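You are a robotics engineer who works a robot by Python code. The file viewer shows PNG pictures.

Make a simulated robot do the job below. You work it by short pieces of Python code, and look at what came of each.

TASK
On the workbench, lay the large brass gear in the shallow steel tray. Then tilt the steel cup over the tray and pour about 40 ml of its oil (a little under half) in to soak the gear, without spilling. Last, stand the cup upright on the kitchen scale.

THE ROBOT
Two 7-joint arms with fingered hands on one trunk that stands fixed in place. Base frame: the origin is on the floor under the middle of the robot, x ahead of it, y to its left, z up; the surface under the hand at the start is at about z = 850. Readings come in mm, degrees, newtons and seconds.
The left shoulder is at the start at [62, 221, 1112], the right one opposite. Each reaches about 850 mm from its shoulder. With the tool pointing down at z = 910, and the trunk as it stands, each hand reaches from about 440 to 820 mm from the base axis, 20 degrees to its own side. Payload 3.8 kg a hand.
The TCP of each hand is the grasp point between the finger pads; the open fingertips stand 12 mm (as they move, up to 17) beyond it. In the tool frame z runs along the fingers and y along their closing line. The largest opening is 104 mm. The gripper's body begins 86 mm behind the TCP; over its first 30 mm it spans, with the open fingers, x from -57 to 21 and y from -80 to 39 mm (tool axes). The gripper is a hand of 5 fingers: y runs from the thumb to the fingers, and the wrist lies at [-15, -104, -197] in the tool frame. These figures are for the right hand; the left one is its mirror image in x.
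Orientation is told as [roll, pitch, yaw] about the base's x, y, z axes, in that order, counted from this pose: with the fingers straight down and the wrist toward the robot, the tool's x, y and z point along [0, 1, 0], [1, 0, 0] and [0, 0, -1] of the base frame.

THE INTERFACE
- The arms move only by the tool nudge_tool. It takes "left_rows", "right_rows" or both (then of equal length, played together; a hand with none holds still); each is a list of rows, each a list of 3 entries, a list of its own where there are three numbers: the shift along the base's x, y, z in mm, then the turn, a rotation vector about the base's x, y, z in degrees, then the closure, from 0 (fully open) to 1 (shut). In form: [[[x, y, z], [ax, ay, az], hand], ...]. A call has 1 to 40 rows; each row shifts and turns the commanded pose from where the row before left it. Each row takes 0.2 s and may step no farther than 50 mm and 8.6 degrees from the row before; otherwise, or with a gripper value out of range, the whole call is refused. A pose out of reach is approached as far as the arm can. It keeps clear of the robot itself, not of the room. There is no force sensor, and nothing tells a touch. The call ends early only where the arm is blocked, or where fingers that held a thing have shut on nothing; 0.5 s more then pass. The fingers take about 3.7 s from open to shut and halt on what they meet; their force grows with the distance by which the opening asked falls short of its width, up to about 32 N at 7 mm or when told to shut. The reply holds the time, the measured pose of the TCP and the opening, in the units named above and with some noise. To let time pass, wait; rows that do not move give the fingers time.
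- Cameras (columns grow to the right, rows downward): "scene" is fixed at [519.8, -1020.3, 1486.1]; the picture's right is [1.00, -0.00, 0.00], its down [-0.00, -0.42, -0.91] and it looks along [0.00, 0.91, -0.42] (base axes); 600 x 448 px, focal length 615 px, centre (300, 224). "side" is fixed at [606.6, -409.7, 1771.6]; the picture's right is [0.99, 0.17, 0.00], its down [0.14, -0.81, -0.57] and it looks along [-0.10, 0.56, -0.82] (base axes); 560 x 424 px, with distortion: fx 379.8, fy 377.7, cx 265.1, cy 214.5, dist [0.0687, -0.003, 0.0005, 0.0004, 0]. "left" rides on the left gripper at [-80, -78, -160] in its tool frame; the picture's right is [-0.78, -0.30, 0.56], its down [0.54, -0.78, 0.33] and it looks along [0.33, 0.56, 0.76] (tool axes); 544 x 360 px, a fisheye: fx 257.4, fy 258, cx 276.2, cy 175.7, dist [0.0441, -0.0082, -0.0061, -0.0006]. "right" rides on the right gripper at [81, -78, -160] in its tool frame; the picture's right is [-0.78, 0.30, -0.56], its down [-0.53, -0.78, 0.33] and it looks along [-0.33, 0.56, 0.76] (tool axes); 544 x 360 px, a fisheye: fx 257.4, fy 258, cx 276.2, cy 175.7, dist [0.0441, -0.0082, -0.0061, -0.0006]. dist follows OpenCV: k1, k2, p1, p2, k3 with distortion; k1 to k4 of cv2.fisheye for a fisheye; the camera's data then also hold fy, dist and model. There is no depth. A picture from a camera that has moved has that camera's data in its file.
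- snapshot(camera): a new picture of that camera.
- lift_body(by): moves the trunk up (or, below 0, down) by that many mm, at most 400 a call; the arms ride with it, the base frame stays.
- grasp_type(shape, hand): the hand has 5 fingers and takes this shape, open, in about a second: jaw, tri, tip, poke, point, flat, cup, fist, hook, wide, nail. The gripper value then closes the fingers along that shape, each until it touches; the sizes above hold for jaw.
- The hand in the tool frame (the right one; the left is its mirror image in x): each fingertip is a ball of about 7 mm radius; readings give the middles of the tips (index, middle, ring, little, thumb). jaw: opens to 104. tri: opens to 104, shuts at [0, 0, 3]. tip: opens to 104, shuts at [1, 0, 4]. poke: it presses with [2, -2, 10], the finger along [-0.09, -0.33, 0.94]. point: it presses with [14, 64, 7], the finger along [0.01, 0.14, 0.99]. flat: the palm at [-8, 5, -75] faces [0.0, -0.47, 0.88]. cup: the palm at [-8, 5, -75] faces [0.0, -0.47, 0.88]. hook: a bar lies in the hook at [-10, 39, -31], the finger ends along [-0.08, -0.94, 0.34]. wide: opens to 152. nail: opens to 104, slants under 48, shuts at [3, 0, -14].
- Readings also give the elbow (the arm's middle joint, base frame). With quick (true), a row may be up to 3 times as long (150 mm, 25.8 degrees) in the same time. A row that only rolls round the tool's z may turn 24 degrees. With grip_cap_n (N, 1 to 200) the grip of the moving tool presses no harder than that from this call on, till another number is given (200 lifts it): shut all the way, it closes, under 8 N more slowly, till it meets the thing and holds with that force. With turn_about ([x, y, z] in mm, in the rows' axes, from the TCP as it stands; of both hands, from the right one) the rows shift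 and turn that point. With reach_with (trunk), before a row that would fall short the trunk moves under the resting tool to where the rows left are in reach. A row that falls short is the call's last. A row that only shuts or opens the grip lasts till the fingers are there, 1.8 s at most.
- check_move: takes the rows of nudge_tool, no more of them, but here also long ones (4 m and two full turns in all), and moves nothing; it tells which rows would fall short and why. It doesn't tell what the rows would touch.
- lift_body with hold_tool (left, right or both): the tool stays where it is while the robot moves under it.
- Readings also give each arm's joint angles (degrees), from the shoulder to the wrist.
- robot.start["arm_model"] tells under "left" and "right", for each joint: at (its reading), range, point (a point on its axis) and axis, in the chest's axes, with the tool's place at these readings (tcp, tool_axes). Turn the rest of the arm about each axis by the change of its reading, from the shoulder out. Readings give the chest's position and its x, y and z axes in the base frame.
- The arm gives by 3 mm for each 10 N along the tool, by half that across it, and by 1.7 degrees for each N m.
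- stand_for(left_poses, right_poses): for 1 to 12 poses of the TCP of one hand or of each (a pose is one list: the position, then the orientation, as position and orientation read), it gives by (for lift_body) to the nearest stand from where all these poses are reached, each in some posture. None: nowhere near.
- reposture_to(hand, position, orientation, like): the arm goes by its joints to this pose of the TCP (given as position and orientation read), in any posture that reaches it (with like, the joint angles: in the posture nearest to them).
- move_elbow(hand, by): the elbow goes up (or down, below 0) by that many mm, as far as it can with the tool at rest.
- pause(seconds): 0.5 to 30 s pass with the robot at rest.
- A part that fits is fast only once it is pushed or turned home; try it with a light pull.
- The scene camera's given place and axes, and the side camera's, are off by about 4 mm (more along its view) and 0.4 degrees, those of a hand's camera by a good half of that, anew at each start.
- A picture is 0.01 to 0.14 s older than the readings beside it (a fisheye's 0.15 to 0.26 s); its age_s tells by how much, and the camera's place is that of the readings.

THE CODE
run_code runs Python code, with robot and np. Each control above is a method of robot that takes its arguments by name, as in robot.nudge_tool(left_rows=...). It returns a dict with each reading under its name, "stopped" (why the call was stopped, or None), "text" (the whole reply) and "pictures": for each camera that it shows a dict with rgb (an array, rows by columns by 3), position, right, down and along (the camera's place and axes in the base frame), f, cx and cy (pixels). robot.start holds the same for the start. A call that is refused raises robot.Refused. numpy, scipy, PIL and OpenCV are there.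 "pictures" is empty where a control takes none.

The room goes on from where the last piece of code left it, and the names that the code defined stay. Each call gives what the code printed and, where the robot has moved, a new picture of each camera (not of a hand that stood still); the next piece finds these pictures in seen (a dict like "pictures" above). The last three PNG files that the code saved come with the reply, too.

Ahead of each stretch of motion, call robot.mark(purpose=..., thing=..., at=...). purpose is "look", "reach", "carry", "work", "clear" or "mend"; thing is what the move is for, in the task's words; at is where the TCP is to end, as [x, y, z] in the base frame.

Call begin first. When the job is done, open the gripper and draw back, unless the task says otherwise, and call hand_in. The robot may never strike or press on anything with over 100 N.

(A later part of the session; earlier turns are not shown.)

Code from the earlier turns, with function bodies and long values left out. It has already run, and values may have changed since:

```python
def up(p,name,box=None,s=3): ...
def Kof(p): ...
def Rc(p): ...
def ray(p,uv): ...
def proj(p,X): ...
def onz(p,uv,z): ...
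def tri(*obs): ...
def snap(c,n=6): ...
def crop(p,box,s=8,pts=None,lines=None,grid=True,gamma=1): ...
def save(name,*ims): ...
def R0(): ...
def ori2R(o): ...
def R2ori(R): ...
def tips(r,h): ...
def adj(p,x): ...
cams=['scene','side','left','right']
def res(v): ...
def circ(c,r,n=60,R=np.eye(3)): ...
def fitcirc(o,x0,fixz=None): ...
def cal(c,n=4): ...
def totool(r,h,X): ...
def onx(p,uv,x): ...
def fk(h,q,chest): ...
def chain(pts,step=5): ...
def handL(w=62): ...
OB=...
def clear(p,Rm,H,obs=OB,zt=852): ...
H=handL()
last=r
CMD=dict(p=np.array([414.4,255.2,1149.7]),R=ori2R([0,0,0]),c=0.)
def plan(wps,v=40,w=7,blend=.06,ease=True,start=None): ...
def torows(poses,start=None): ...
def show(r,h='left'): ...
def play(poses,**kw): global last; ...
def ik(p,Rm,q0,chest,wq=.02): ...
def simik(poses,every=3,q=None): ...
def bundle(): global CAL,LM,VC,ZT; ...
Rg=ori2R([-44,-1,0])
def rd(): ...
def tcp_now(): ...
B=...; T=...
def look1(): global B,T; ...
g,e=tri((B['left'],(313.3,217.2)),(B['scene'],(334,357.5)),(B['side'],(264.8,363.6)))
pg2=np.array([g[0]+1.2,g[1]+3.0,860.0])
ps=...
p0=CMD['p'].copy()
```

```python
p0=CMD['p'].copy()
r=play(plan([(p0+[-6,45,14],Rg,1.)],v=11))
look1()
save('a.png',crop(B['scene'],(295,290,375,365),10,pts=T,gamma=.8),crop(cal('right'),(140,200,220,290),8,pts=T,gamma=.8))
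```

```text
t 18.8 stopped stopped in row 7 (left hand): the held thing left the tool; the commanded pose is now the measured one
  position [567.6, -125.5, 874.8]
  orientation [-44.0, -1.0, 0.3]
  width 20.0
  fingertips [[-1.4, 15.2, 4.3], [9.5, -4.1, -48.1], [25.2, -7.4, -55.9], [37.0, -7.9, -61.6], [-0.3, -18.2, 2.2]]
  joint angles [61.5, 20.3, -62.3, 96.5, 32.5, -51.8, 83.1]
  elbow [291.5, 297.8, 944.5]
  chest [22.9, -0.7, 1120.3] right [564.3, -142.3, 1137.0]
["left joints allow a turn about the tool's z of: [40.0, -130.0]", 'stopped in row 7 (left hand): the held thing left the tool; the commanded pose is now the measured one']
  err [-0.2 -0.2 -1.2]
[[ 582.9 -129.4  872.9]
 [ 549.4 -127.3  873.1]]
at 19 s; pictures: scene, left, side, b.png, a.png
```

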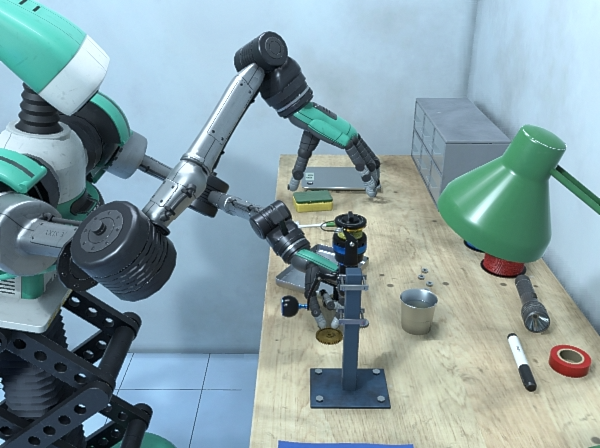

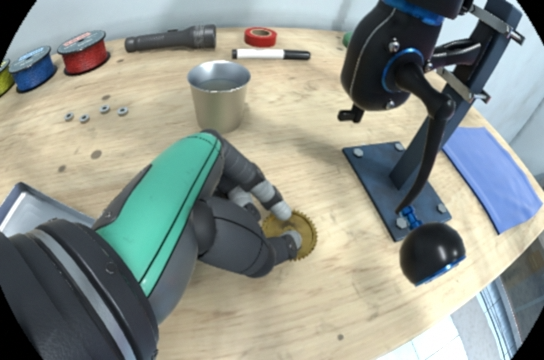

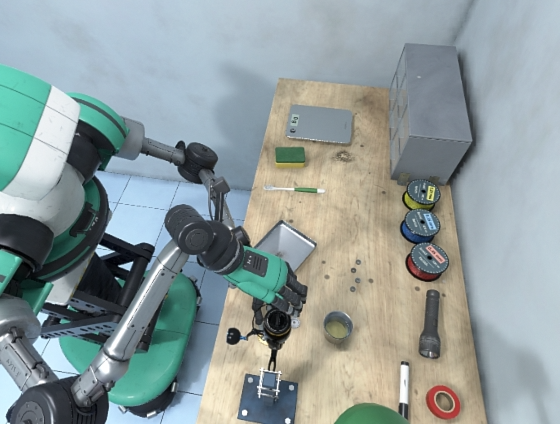

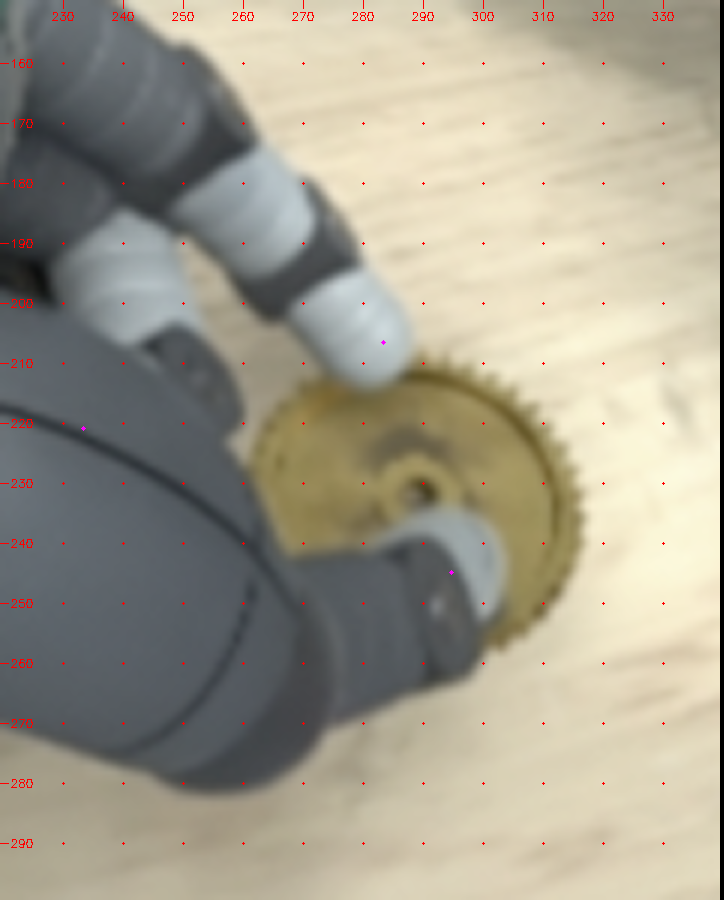

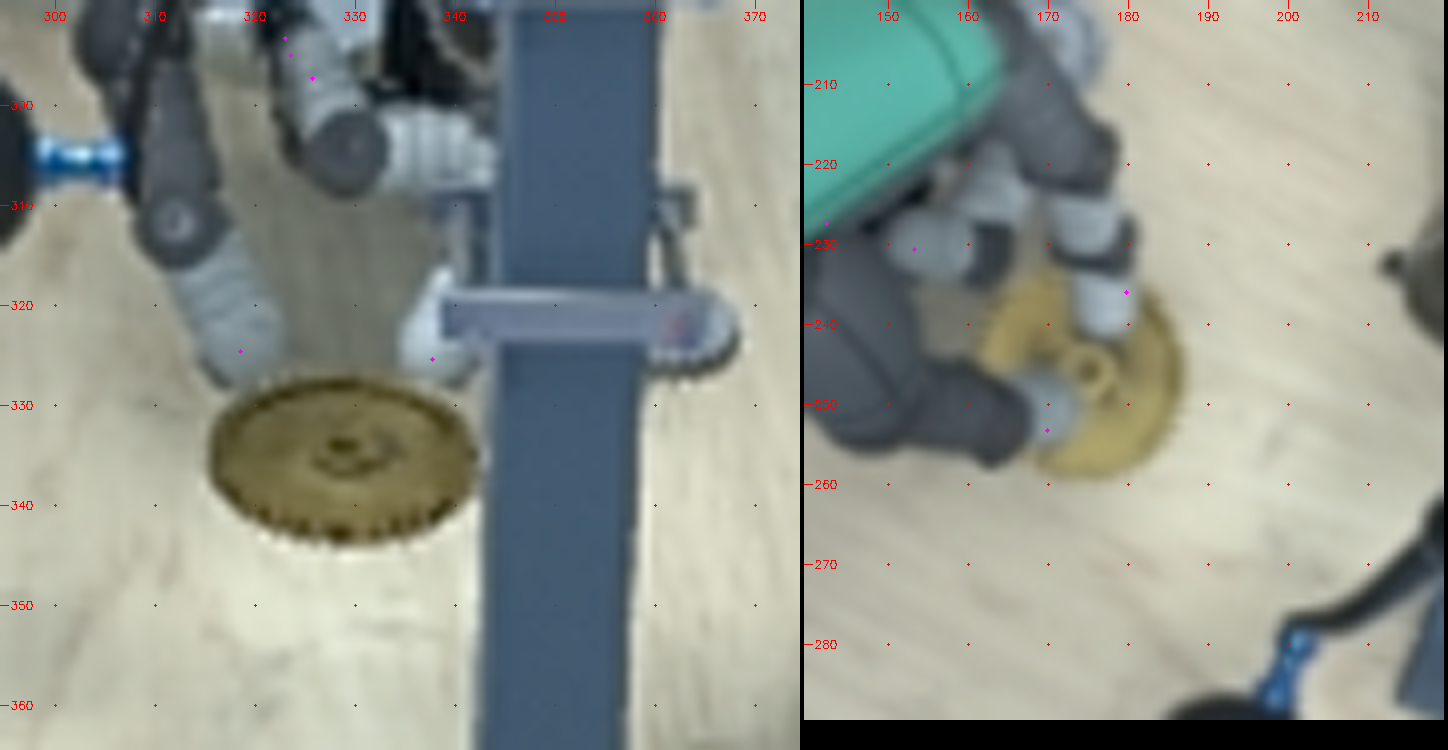

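```python
Rr=cal('right')
g,e=tri((B['left'],(289.7,231.5)),(B['scene'],(328.8,334)),(Rr,(175.4,245.7)));print(g,e,onz(B['left'],(289.7,231.5),856.5))
def sync(c=None):
    CMD.update(p=np.array(last['left_position']),R=ori2R(last['left_orientation']))
    if c is not None: CMD['c']=c
sync()
Tr=tips(last,'right')
OB['rhand']=np.vstack([chain([list(t)+[9],list(t+[0,0,60])+[14]]) for t in Tr]+[chain([(500,-157,1270,38),(459,-158,1336,48),(372,-320,1209,35)]),chain([(480,-57,1310,26),(485,-140,1300,12)])])
for yaw in [-20,-10,0,10,20]:
    for ph in [0,5]:
        for tz in (-12,3):
            Rm=ori2R([-ph,0,yaw]);p=np.array([g[0],g[1],860])-Rm@[0,0,tz]
            print(yaw,ph,tz,[c for c in clear(p,Rm,H,zt=851) if c[2]!='table'][:3],[c for c in clear(p+[0,0,12],Rm,H,zt=851) if c[2]!='table'][:1])
```

```text
[ 567.7 -132.6  857.1] [array([-0.1, -0.1]), array([ 0.1, -0. ]), array([-0. ,  0.2])] [ 567.8 -132.8  856.5]
-20 0 -12 [(6.5, 'palm', 'lever'), (9.4, 'index', 'lever'), (15.4, 'mid', 'lever')] [(-3.0, 'palm', 'lever')]
-20 0 3 [(-4.6, 'palm', 'lever'), (-3.8, 'index', 'lever'), (7.8, 'mid', 'lever')] [(-8.4, 'index', 'lever')]
-20 5 -12 [(7.6, 'palm', 'lever'), (10.2, 'index', 'lever'), (20.8, 'mid', 'lever')] [(-0.6, 'palm', 'lever')]
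-20 5 3 [(-0.9, 'palm', 'lever'), (-0.6, 'index', 'lever'), (12.4, 'palm', 'body')] [(-3.6, 'index', 'lever')]
-10 0 -12 [(6.6, 'palm', 'lever'), (9.7, 'index', 'lever'), (19.0, 'mid', 'lever')] [(-2.9, 'palm', 'lever')]
-10 0 3 [(-4.4, 'palm', 'lever'), (-3.1, 'index', 'lever'), (9.8, 'palm', 'body')] [(-6.5, 'index', 'lever')]
-10 5 -12 [(9.0, 'palm', 'lever'), (11.6, 'index', 'lever'), (24.2, 'palm', 'body')] [(1.5, 'palm', 'lever')]
-10 5 3 [(1.6, 'palm', 'lever'), (2.0, 'index', 'lever'), (14.6, 'palm', 'body')] [(0.0, 'index', 'lever')]
0 0 -12 [(6.9, 'palm', 'lever'), (10.9, 'index', 'lever'), (15.1, 'thumb', 'crank')] [(-1.1, 'palm', 'lever')]
0 0 3 [(-2.5, 'palm', 'lever'), (-0.8, 'index', 'lever'), (10.9, 'palm', 'body')] [(-3.4, 'index', 'lever')]
0 5 -12 [(10.7, 'palm', 'lever'), (13.7, 'index', 'lever'), (21.6, 'thumb', 'crank')] [(4.3, 'palm', 'lever')]
0 5 3 [(4.7, 'palm', 'lever'), (5.3, 'index', 'lever'), (16.8, 'palm', 'body')] [(4.0, 'index', 'lever')]
10 0 -12 [(7.8, 'palm', 'lever'), (9.8, 'wrist', 'knob'), (11.2, 'palm', 'crank')] [(1.4, 'palm', 'lever')]
10 0 3 [(0.6, 'palm', 'lever'), (2.5, 'index', 'lever'), (10.5, 'palm', 'crank')] [(0.4, 'index', 'lever')]
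10 5 -12 [(12.6, 'palm', 'lever'), (16.2, 'index', 'lever'), (16.3, 'wrist', 'knob')] [(7.5, 'palm', 'lever')]
10 5 3 [(8.1, 'palm', 'lever'), (8.9, 'index', 'lever'), (17.2, 'thumb', 'crank')] [(7.8, 'index', 'lever')]
20 0 -12 [(3.0, 'wrist', 'knob'), (5.2, 'wrist', 'crank'), (5.3, 'palm', 'crank')] [(3.7, 'palm', 'lever')]
20 0 3 [(3.1, 'palm', 'lever'), (5.2, 'palm', 'crank'), (6.3, 'index', 'lever')] [(4.6, 'index', 'lever')]
20 5 -12 [(7.8, 'wrist', 'knob'), (13.2, 'thumb', 'crank'), (13.9, 'palm', 'crank')] [(10.1, 'palm', 'lever')]
20 5 3 [(11.0, 'palm', 'lever'), (12.5, 'thumb', 'crank'), (12.6, 'index', 'lever')] [(11.3, 'thumb', 'crank')]
at 19 s; pictures: none, as the robot has not moved
```

```python
robot.mark(purpose='mend',thing='large brass gear',at=[568,-132,852])
last=robot.grasp_type(shape='nail',hand='left');show(last);CMD['c']=0
ps=plan([([568,-122,872],[-14,0,5],.52)],w=5.5)
print(min([c for c in clear(p,Rm,H,zt=851) if c[2]!='table'][0] for p,Rm,c in ps))
ps=[(p,Rm,.52) for p,Rm,c in ps]
r=play(ps)
def look2():
    global B,T
    T=tips(last,'left');print(T[[0,4]])
    B={c:cal(c) for c in cams};m=T[[0,4]].mean(0)
    def bx(c,a,b): u,v=proj(B[c],m).astype(int);return (max(u-a,0),max(v-b,0),u+a,v+b*2//3)
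    save('a.png',crop(B['scene'],bx('scene',38,40),10,pts=T,gamma=.8),crop(B['right'],bx('right',40,50),8,pts=T,gamma=.8))
    save('b.png',crop(B['left'],(170,90,340,300),5,pts=T,gamma=.8))
look2()
```

```text
t 20.2 stopped None
  position [567.6, -125.6, 874.9]
  orientation [-44.0, -1.0, 0.3]
  width 94.3
  fingertips [[-0.2, 54.6, 3.8], [9.4, -2.0, -47.3], [24.8, -7.3, -55.1], [37.0, -7.9, -61.6], [-0.5, -58.3, 2.3]]
  joint angles [61.5, 20.3, -62.3, 96.5, 32.5, -51.8, 83.1]
  elbow [291.5, 297.8, 944.5]
  chest [22.9, -0.6, 1120.3] right [564.3, -142.2, 1137.1]
(25.6, 'little', 'tray')
t 22.3 stopped None
  position [568.1, -120.3, 870.5]
  orientation [-13.8, 0.2, 4.8]
  width 52.3
  fingertips [[-1.8, 29.1, -11.4], [9.1, -4.0, -47.2], [25.1, -7.1, -56.8], [36.1, -9.0, -63.3], [0.2, -31.5, -12.1]]
  joint angles [75.1, 6.8, -69.7, 85.9, 30.1, -82.2, 79.1]
  elbow [329.9, 227.4, 995.6]
  chest [22.9, -0.8, 1120.3] right [564.3, -142.3, 1137.0]
["left joints allow a turn about the tool's z of: [130.0, -70.0]"]
  err [ 0.1  1.7 -1.5]
[[ 597.1 -116.9  881.9]
 [ 536.5 -119.9  882.3]]
at 22 s; pictures: scene, left, side, a.png, b.png
```

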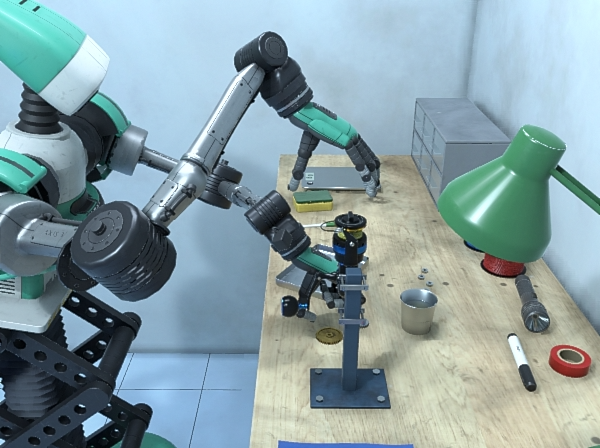

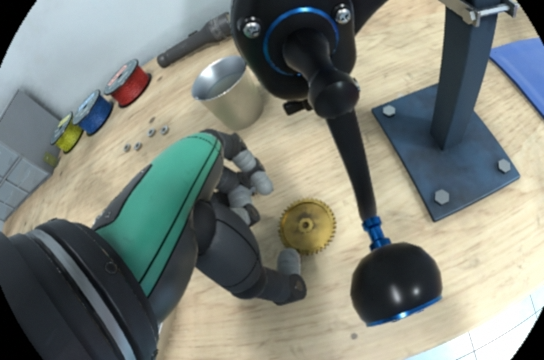

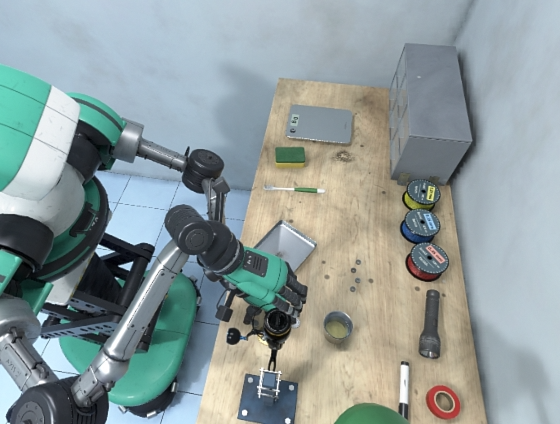

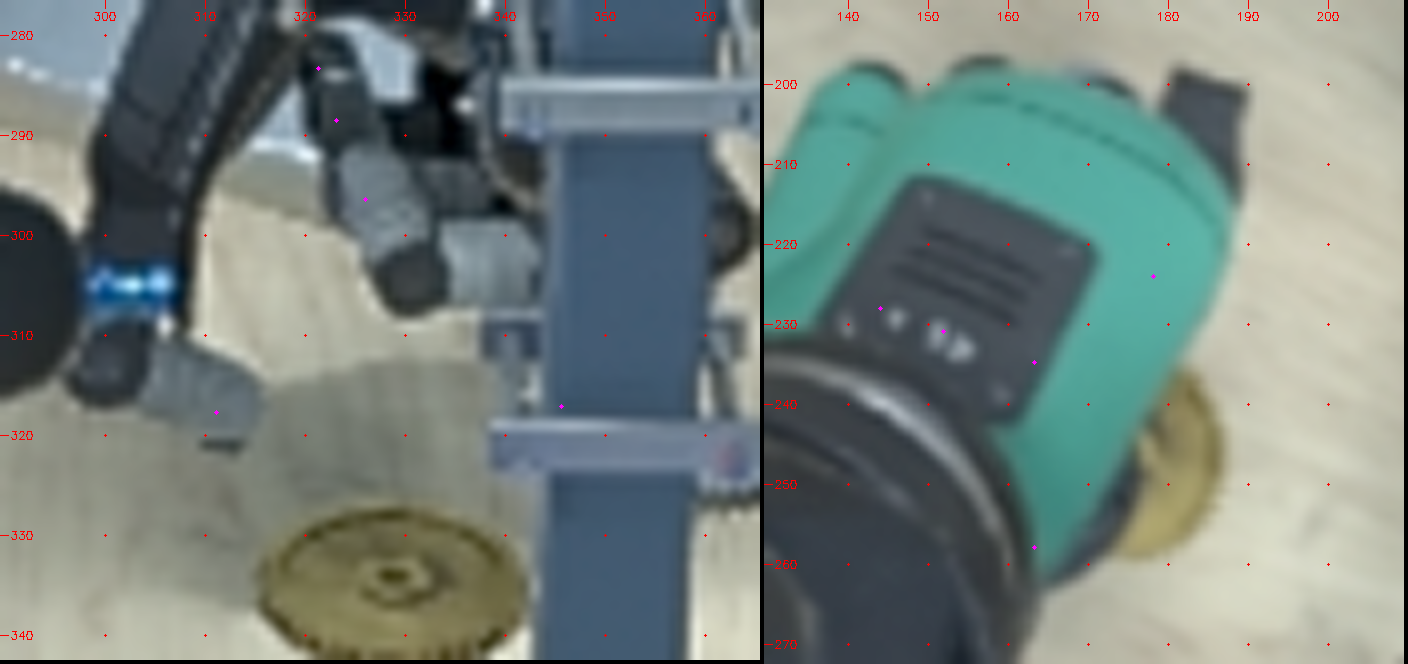

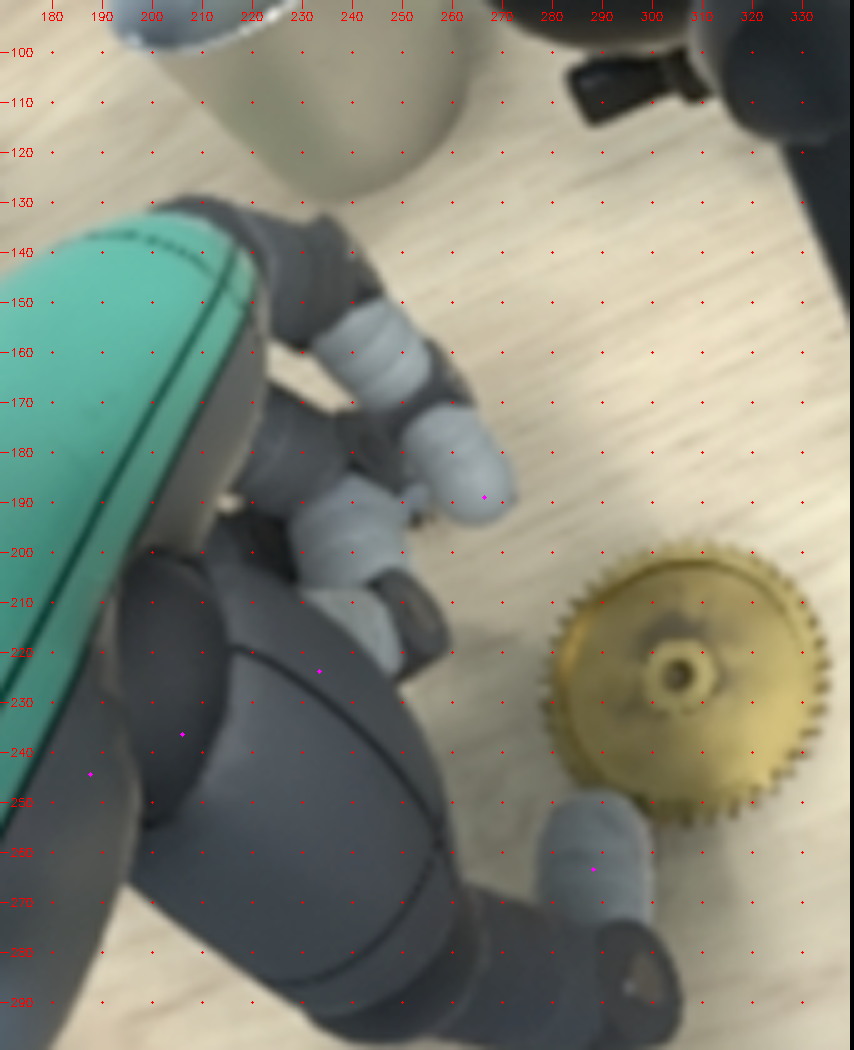

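```python
print(onz(B['left'],(305.5,224.5),857))
Rn=ori2R([-3,0,4]);tmn=np.array([-.8,-1.2,-11.5])
pn=np.array([567.8,-132.5,868])-Rn@tmn
ps=plan([(pn+[0,4,2],[-8,0,4],.48),(pn,Rn,.48)],v=6,w=3.5);ps=[(p,Rm,.48) for p,Rm,c in ps]
print(len(ps),pn,[[c for c in clear(p,Rm,H,zt=851) if c[2]!='table'][0] for p,Rm,c in ps])
r=play(ps);look2()
```

```text
[ 568.1 -134.2  857. ]
6 [ 569.  -132.2  856.5] [(26.8, 'index', 'lever'), (23.1, 'index', 'lever'), (17.9, 'palm', 'lever'), (12.0, 'palm', 'lever'), (7.5, 'palm', 'lever'), (5.3, 'palm', 'lever')]
t 23.9 stopped None
  position [568.8, -132.1, 855.6]
  orientation [-2.9, -0.1, 3.9]
  width 54.0
  fingertips [[0.2, 34.6, -8.5], [9.1, -3.6, -46.1], [24.6, -6.6, -55.4], [36.0, -8.4, -62.0], [0.2, -35.2, -10.7]]
  joint angles [79.3, -1.0, -74.7, 75.9, 30.3, -86.8, 75.2]
  elbow [339.0, 187.0, 1012.3]
  chest [23.9, -0.7, 1117.1] right [564.3, -142.3, 1137.0]
["left joints allow a turn about the tool's z of: [110.0, -50.0]"]
  err [-0.2  0.1 -0.9]
[[ 603.3 -129.1  864.1]
 [ 533.6 -133.8  866.2]]
at 24 s; pictures: scene, left, side, a.png, b.png
```

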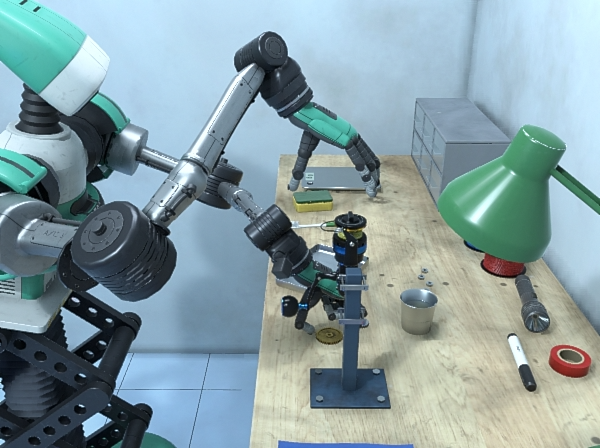

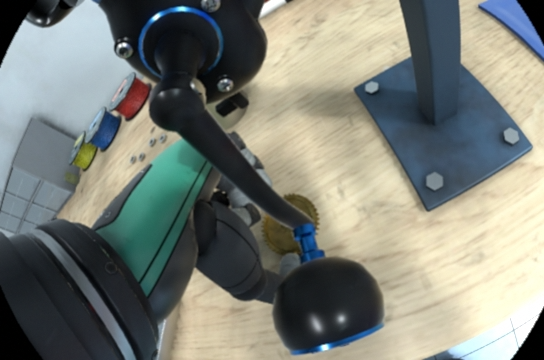

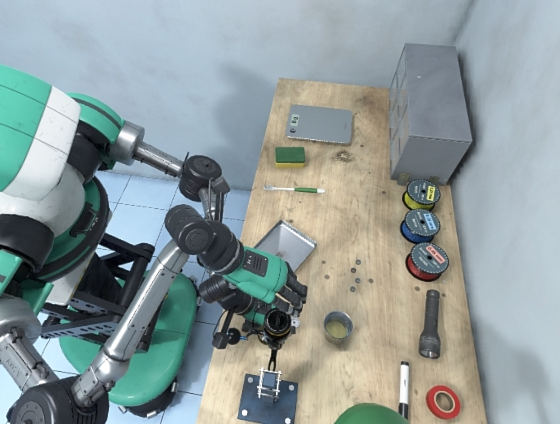

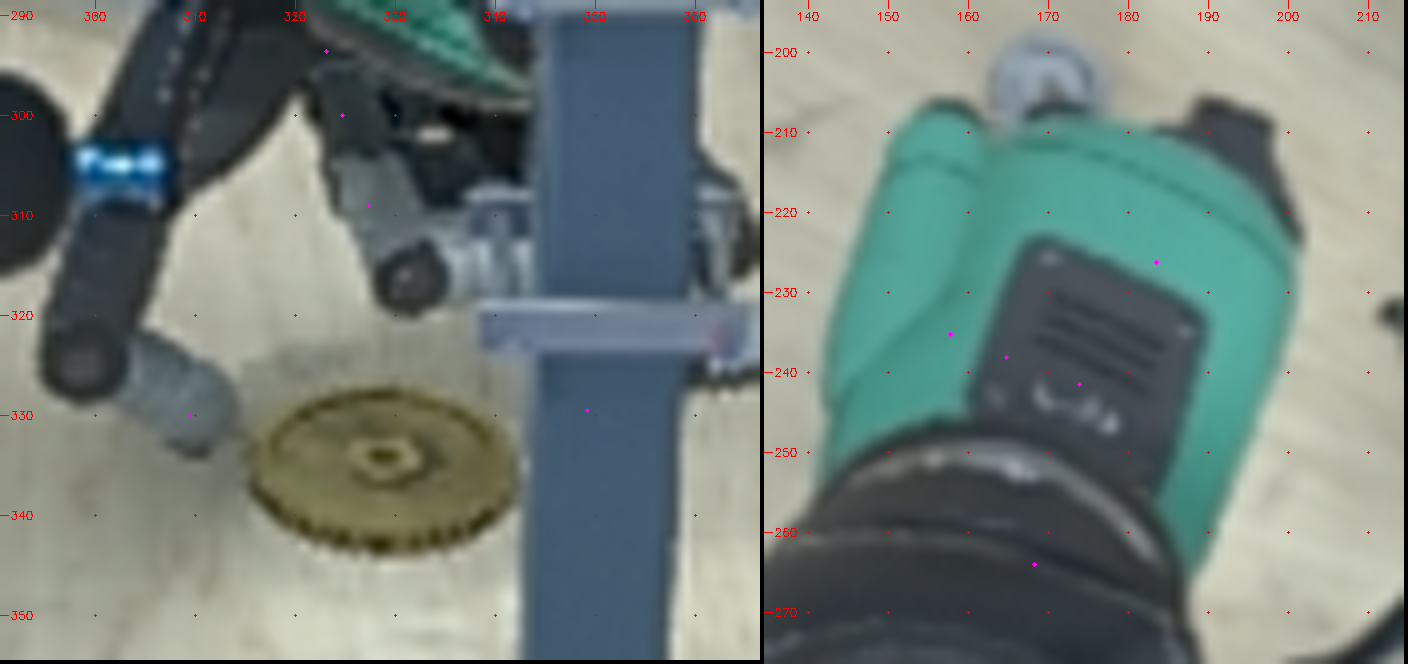

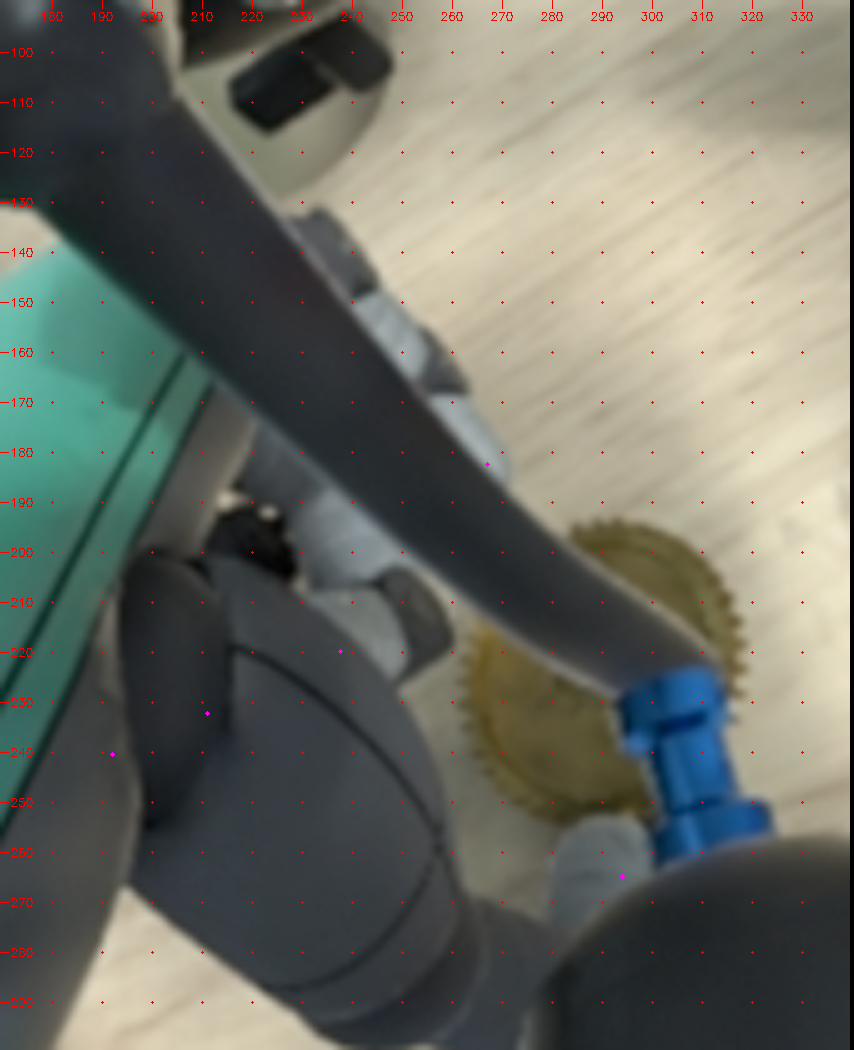

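```python
p0=CMD['p'].copy()
q0=p0+[-.5,-1.2,0]
r=play([(q0+[0,0,-4],Rn,.48),(q0+[0,0,-7],Rn,.48),(q0+[0,0,-8.5],Rn,.52),(q0+[0,0,-10],Rn,1.)]+[(q0+[0,0,-10],Rn,1.)]*4,grip_cap_n=5);look2()
```

```text
t 25.9 stopped None
  position [567.2, -131.8, 845.8]
  orientation [-2.9, -0.1, 4.0]
  width 40.5
  fingertips [[-2.6, 27.3, -13.6], [9.1, -3.6, -52.8], [25.4, -6.5, -60.5], [35.6, -7.4, -66.8], [-1.7, -29.0, -15.7]]
  joint angles [78.4, -1.1, -75.3, 75.4, 29.5, -85.8, 75.6]
  elbow [335.7, 188.2, 1009.1]
  chest [23.8, -0.5, 1117.1] right [564.1, -142.1, 1137.1]
["left joints allow a turn about the tool's z of: [110.0, -50.0]"]
  err [-1.3  1.6 -0.7]
[[ 594.5 -131.8  859.6]
 [ 538.3 -134.7  861.5]]
at 26 s; pictures: scene, left, side, a.png, b.png
```

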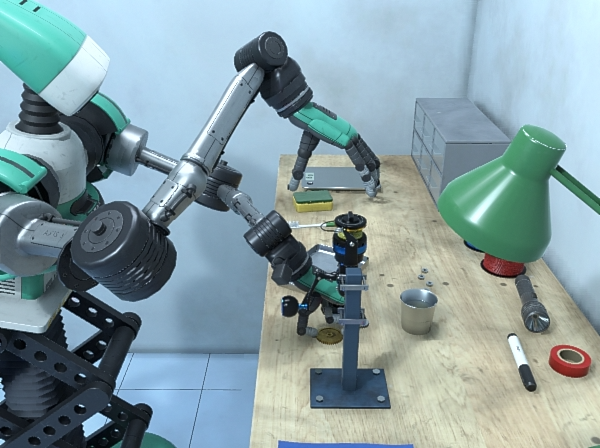

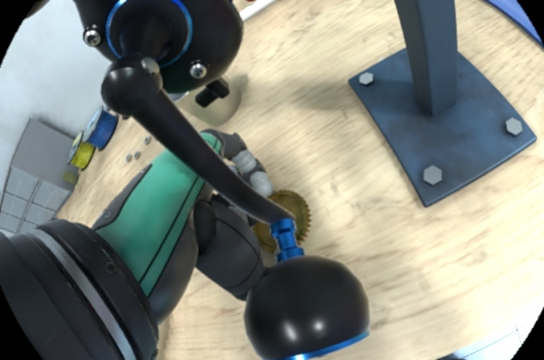

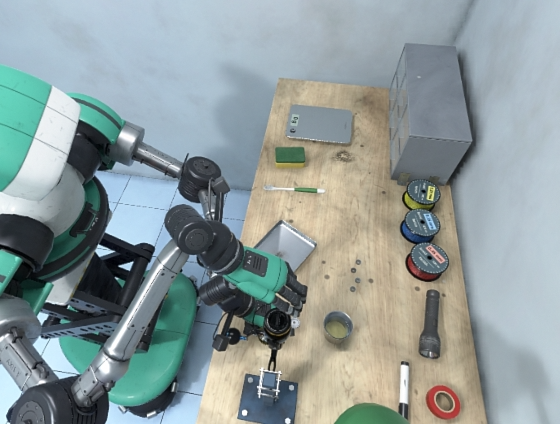

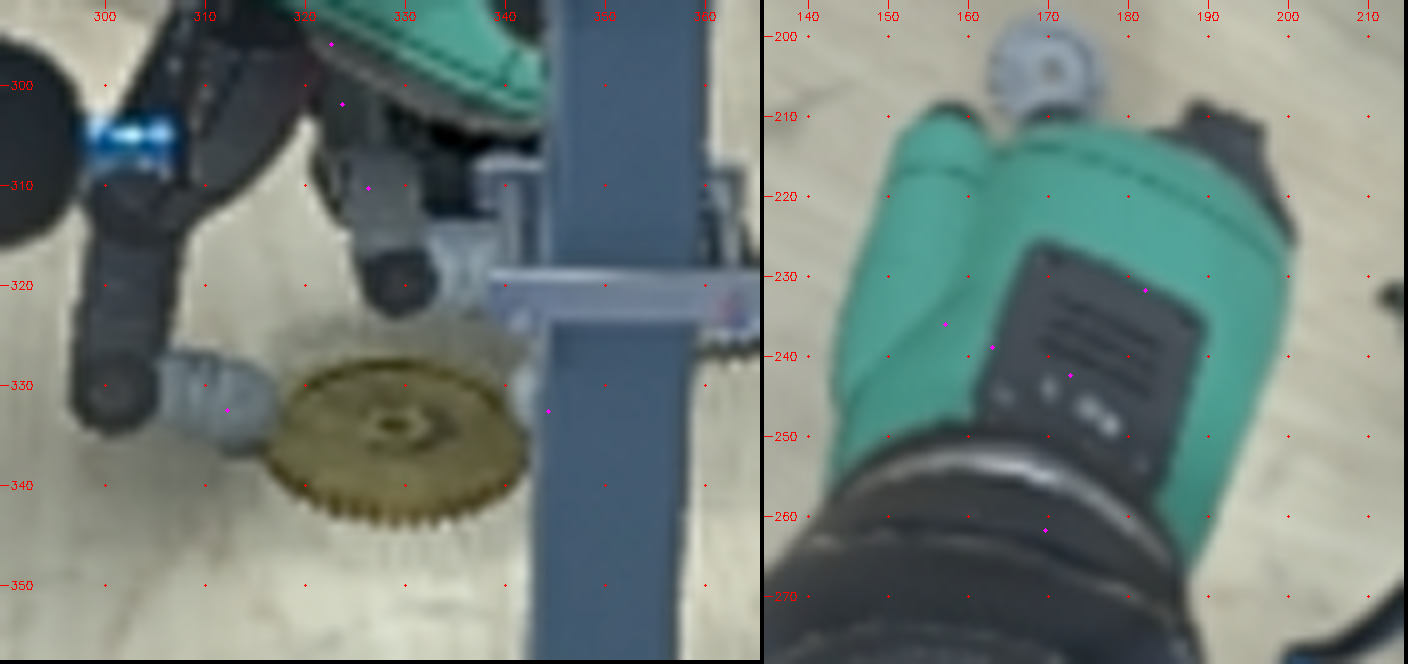

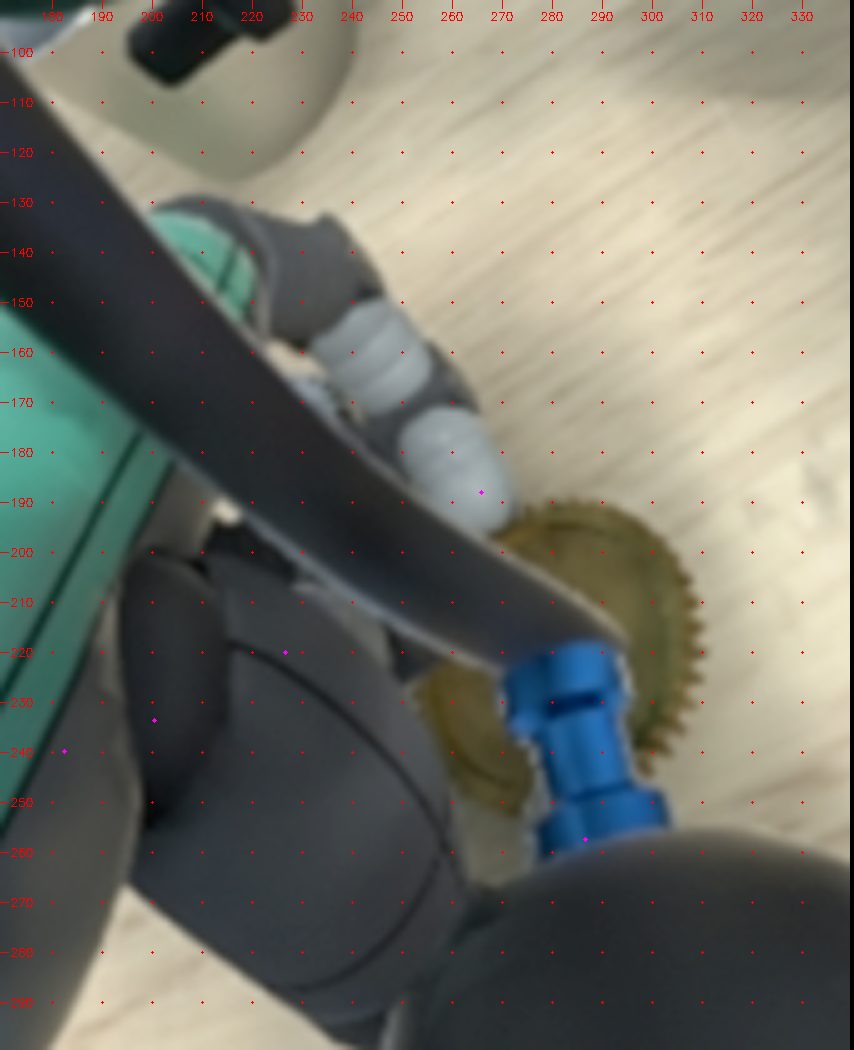

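```python
p0=CMD['p'].copy();Rn=ori2R([-3,-1,4])
r=play([(p0+[0,0,-1.5],Rn,1.),(p0+[0,0,-3],Rn,1.),(p0+[0,0,-3],Rn,1.)]);look2()
```

```text
t 26.6 stopped None
  position [567.3, -132.1, 845.4]
  orientation [-3.1, -1.2, 4.0]
  width 40.8
  fingertips [[-2.6, 27.5, -12.8], [8.7, -3.0, -56.6], [24.6, -5.9, -63.7], [35.9, -5.8, -69.3], [-0.5, -28.2, -14.7]]
  joint angles [78.2, -0.8, -75.7, 76.2, 28.4, -85.5, 76.4]
  elbow [333.4, 192.5, 1007.7]
  chest [23.4, -0.3, 1117.2] right [563.8, -141.9, 1137.3]
["left joints allow a turn about the tool's z of: [120.0, -50.0]"]
  err [-1.2  1.3  1.9]
[[ 594.6 -132.1  858.9]
 [ 538.8 -133.8  859.5]]
at 27 s; pictures: scene, side, a.png, b.png
```

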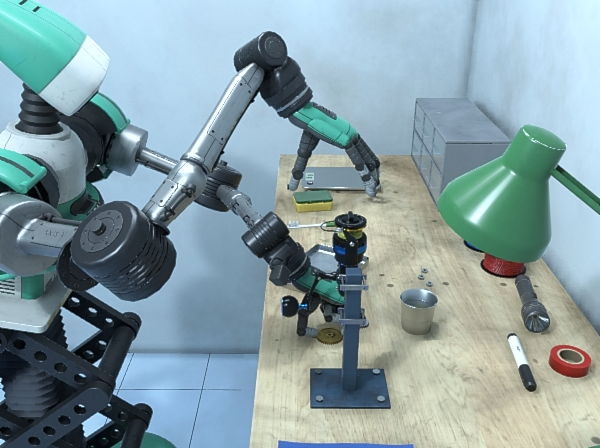

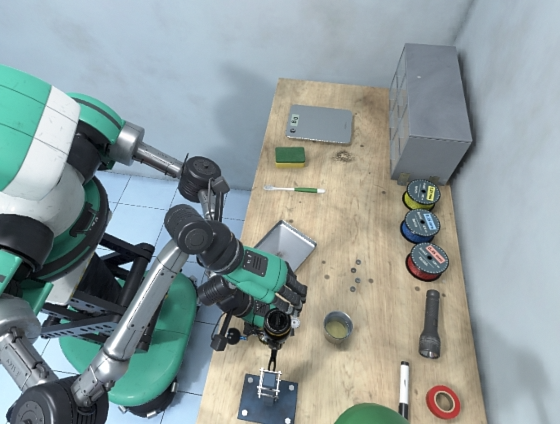

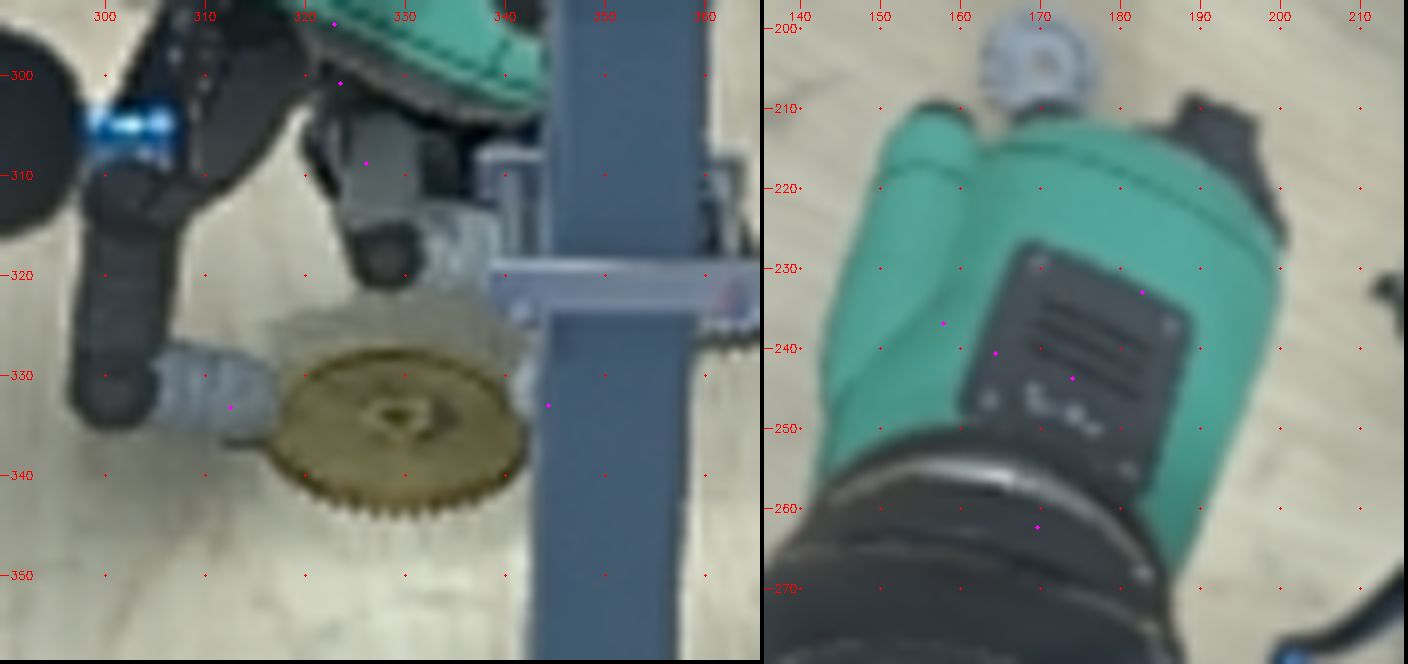

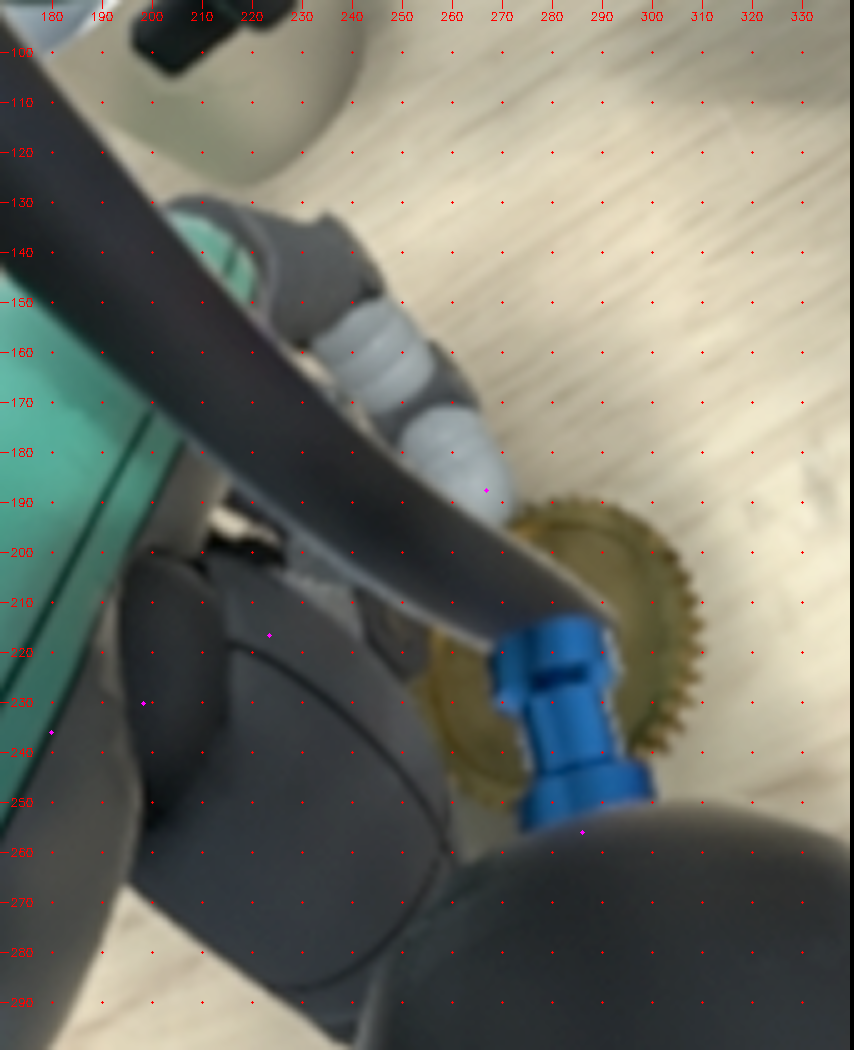

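```python
robot.mark(purpose='carry',thing='large brass gear',at=[560,80,847])
p0=CMD['p'].copy()
r=play([(p0+d,Rn,1.) for d in np.array([[0,0,3],[0,1,6],[0,5,8],[-1,12,10],[-2,21,12],[-3,29,14],[-4,33,15]])]);look2()
```

```text
t 28.5 stopped None
  position [563.7, -99.6, 857.8]
  orientation [-3.0, -1.0, 4.0]
  width 40.1
  fingertips [[-2.6, 27.5, -12.8], [8.7, -3.0, -56.6], [24.6, -5.9, -63.7], [35.9, -5.8, -69.3], [-2.0, -27.6, -15.0]]
  joint angles [78.5, 6.0, -74.9, 84.5, 30.3, -87.8, 76.2]
  elbow [335.1, 221.8, 1009.1]
  chest [23.8, -0.6, 1117.4] right [564.3, -142.2, 1137.0]
["left joints allow a turn about the tool's z of: [130.0, -60.0]"]
  err [-0.8  0.8 -0.7]
[[ 591.   -99.6  871.2]
 [ 536.  -102.8  872.4]]
at 28 s; pictures: scene, left, side, a.png, b.png
```

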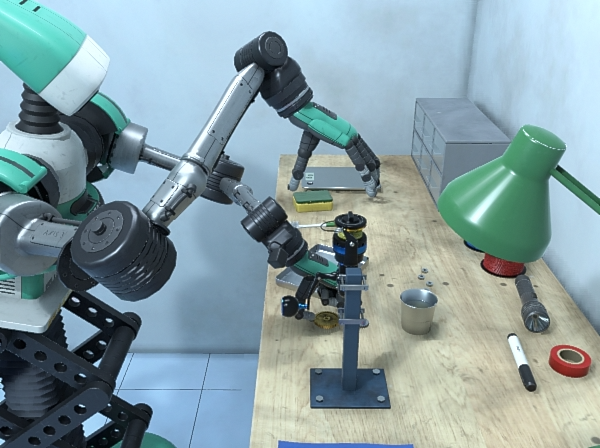

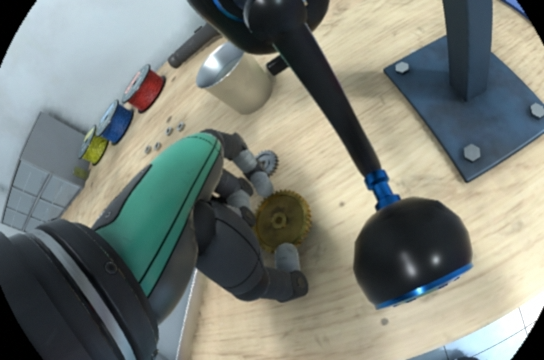

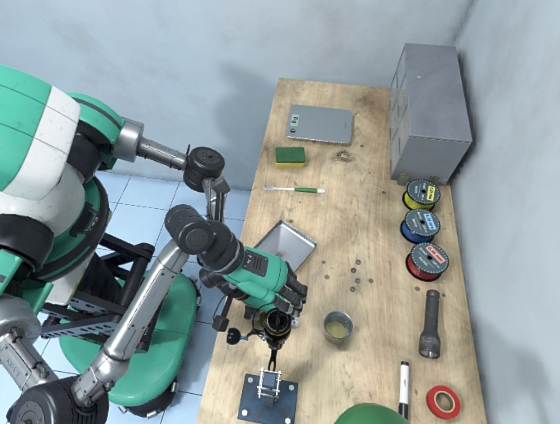

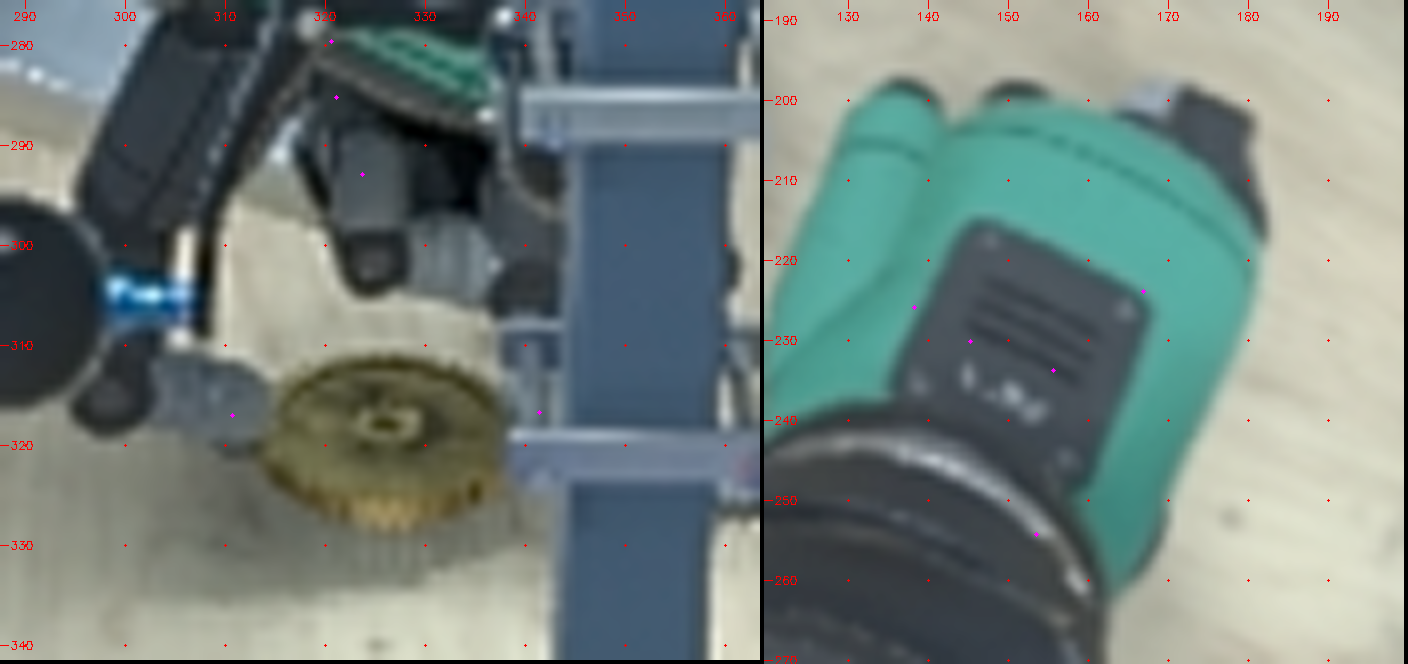

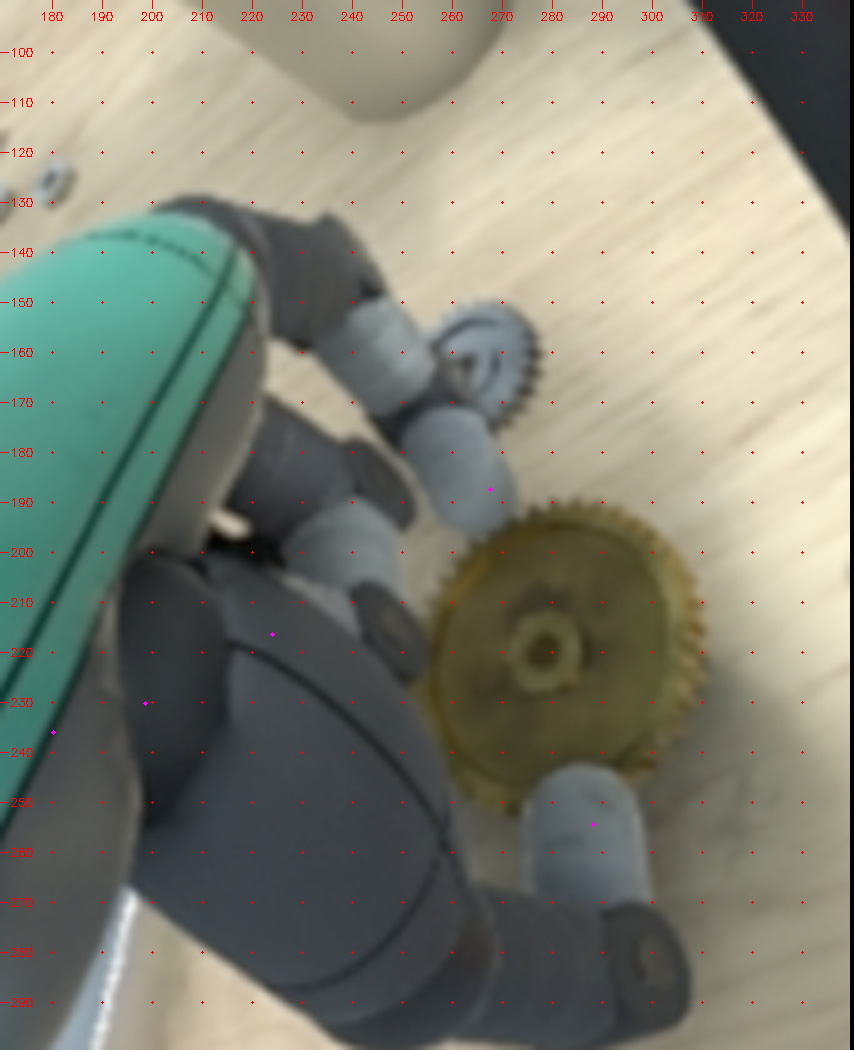

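```python
Rt=ori2R([-3,-1,18])
ps=plan([([562,-70,880],[-3,-1,6],1.),([564,86,882],Rt,1.),([565,88,852],Rt,1.)],v=20,blend=.04)+[(np.array([565,88,849.]),Rt,1.),(np.array([565,88,847.3]),Rt,1.)]
print(len(ps),min([c for c in clear(p,Rm,H,zt=851) if c[2]!='table'][0] for p,Rm,c in ps));print(np.array([p for p,_,_ in ps]).T)
t=robot.check_move(left_rows=torows(ps))['text'];print(t)
if t.startswith('every'):
    r=play(ps);look2()
```

```text
16 (15.1, 'index', 'tray')
[[564.1 563.2 562.3 562.2 562.5 562.7 563.  563.2 563.4 563.7 563.9 564.4 564.8 565.  565.  565. ]
 [-95.4 -85.2 -69.4 -51.5 -32.9 -14.3   4.4  23.   41.6  60.2  77.8  86.4  87.6  88.   88.   88. ]
 [862.1 869.2 878.  880.2 880.5 880.7 881.  881.2 881.4 881.7 880.8 870.1 858.2 852.  849.  847.3]]
every row is in reach
left fingertips at the last pose, as now bent (base frame): [[590.0, 95.0, 861.0], [557.0, 98.0, 904.0], [550.0, 113.0, 910.0], [545.0, 124.0, 914.0], [538.0, 79.0, 862.0]]
t 31.9 stopped None
  position [566.2, 87.7, 850.7]
  orientation [-3.0, -1.2, 17.8]
  width 40.8
  fingertips [[-1.9, 26.7, -14.0], [8.7, -3.0, -56.6], [24.6, -5.9, -63.7], [35.9, -5.8, -69.3], [-2.0, -27.6, -15.0]]
  joint angles [71.7, 34.1, -68.7, 105.4, 30.9, -90.9, 80.0]
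  elbow [290.3, 362.4, 998.3]
  chest [21.5, -0.2, 1119.1] right [563.8, -142.7, 1139.0]
["left joints allow a turn about the tool's z of: [220.0, -110.0]"]
  err [ 1.2 -0.3  3.4]
[[591.7  94.7 865.3]
 [540.   78.  865.2]]
at 32 s; pictures: scene, left, side, a.png, b.png
```

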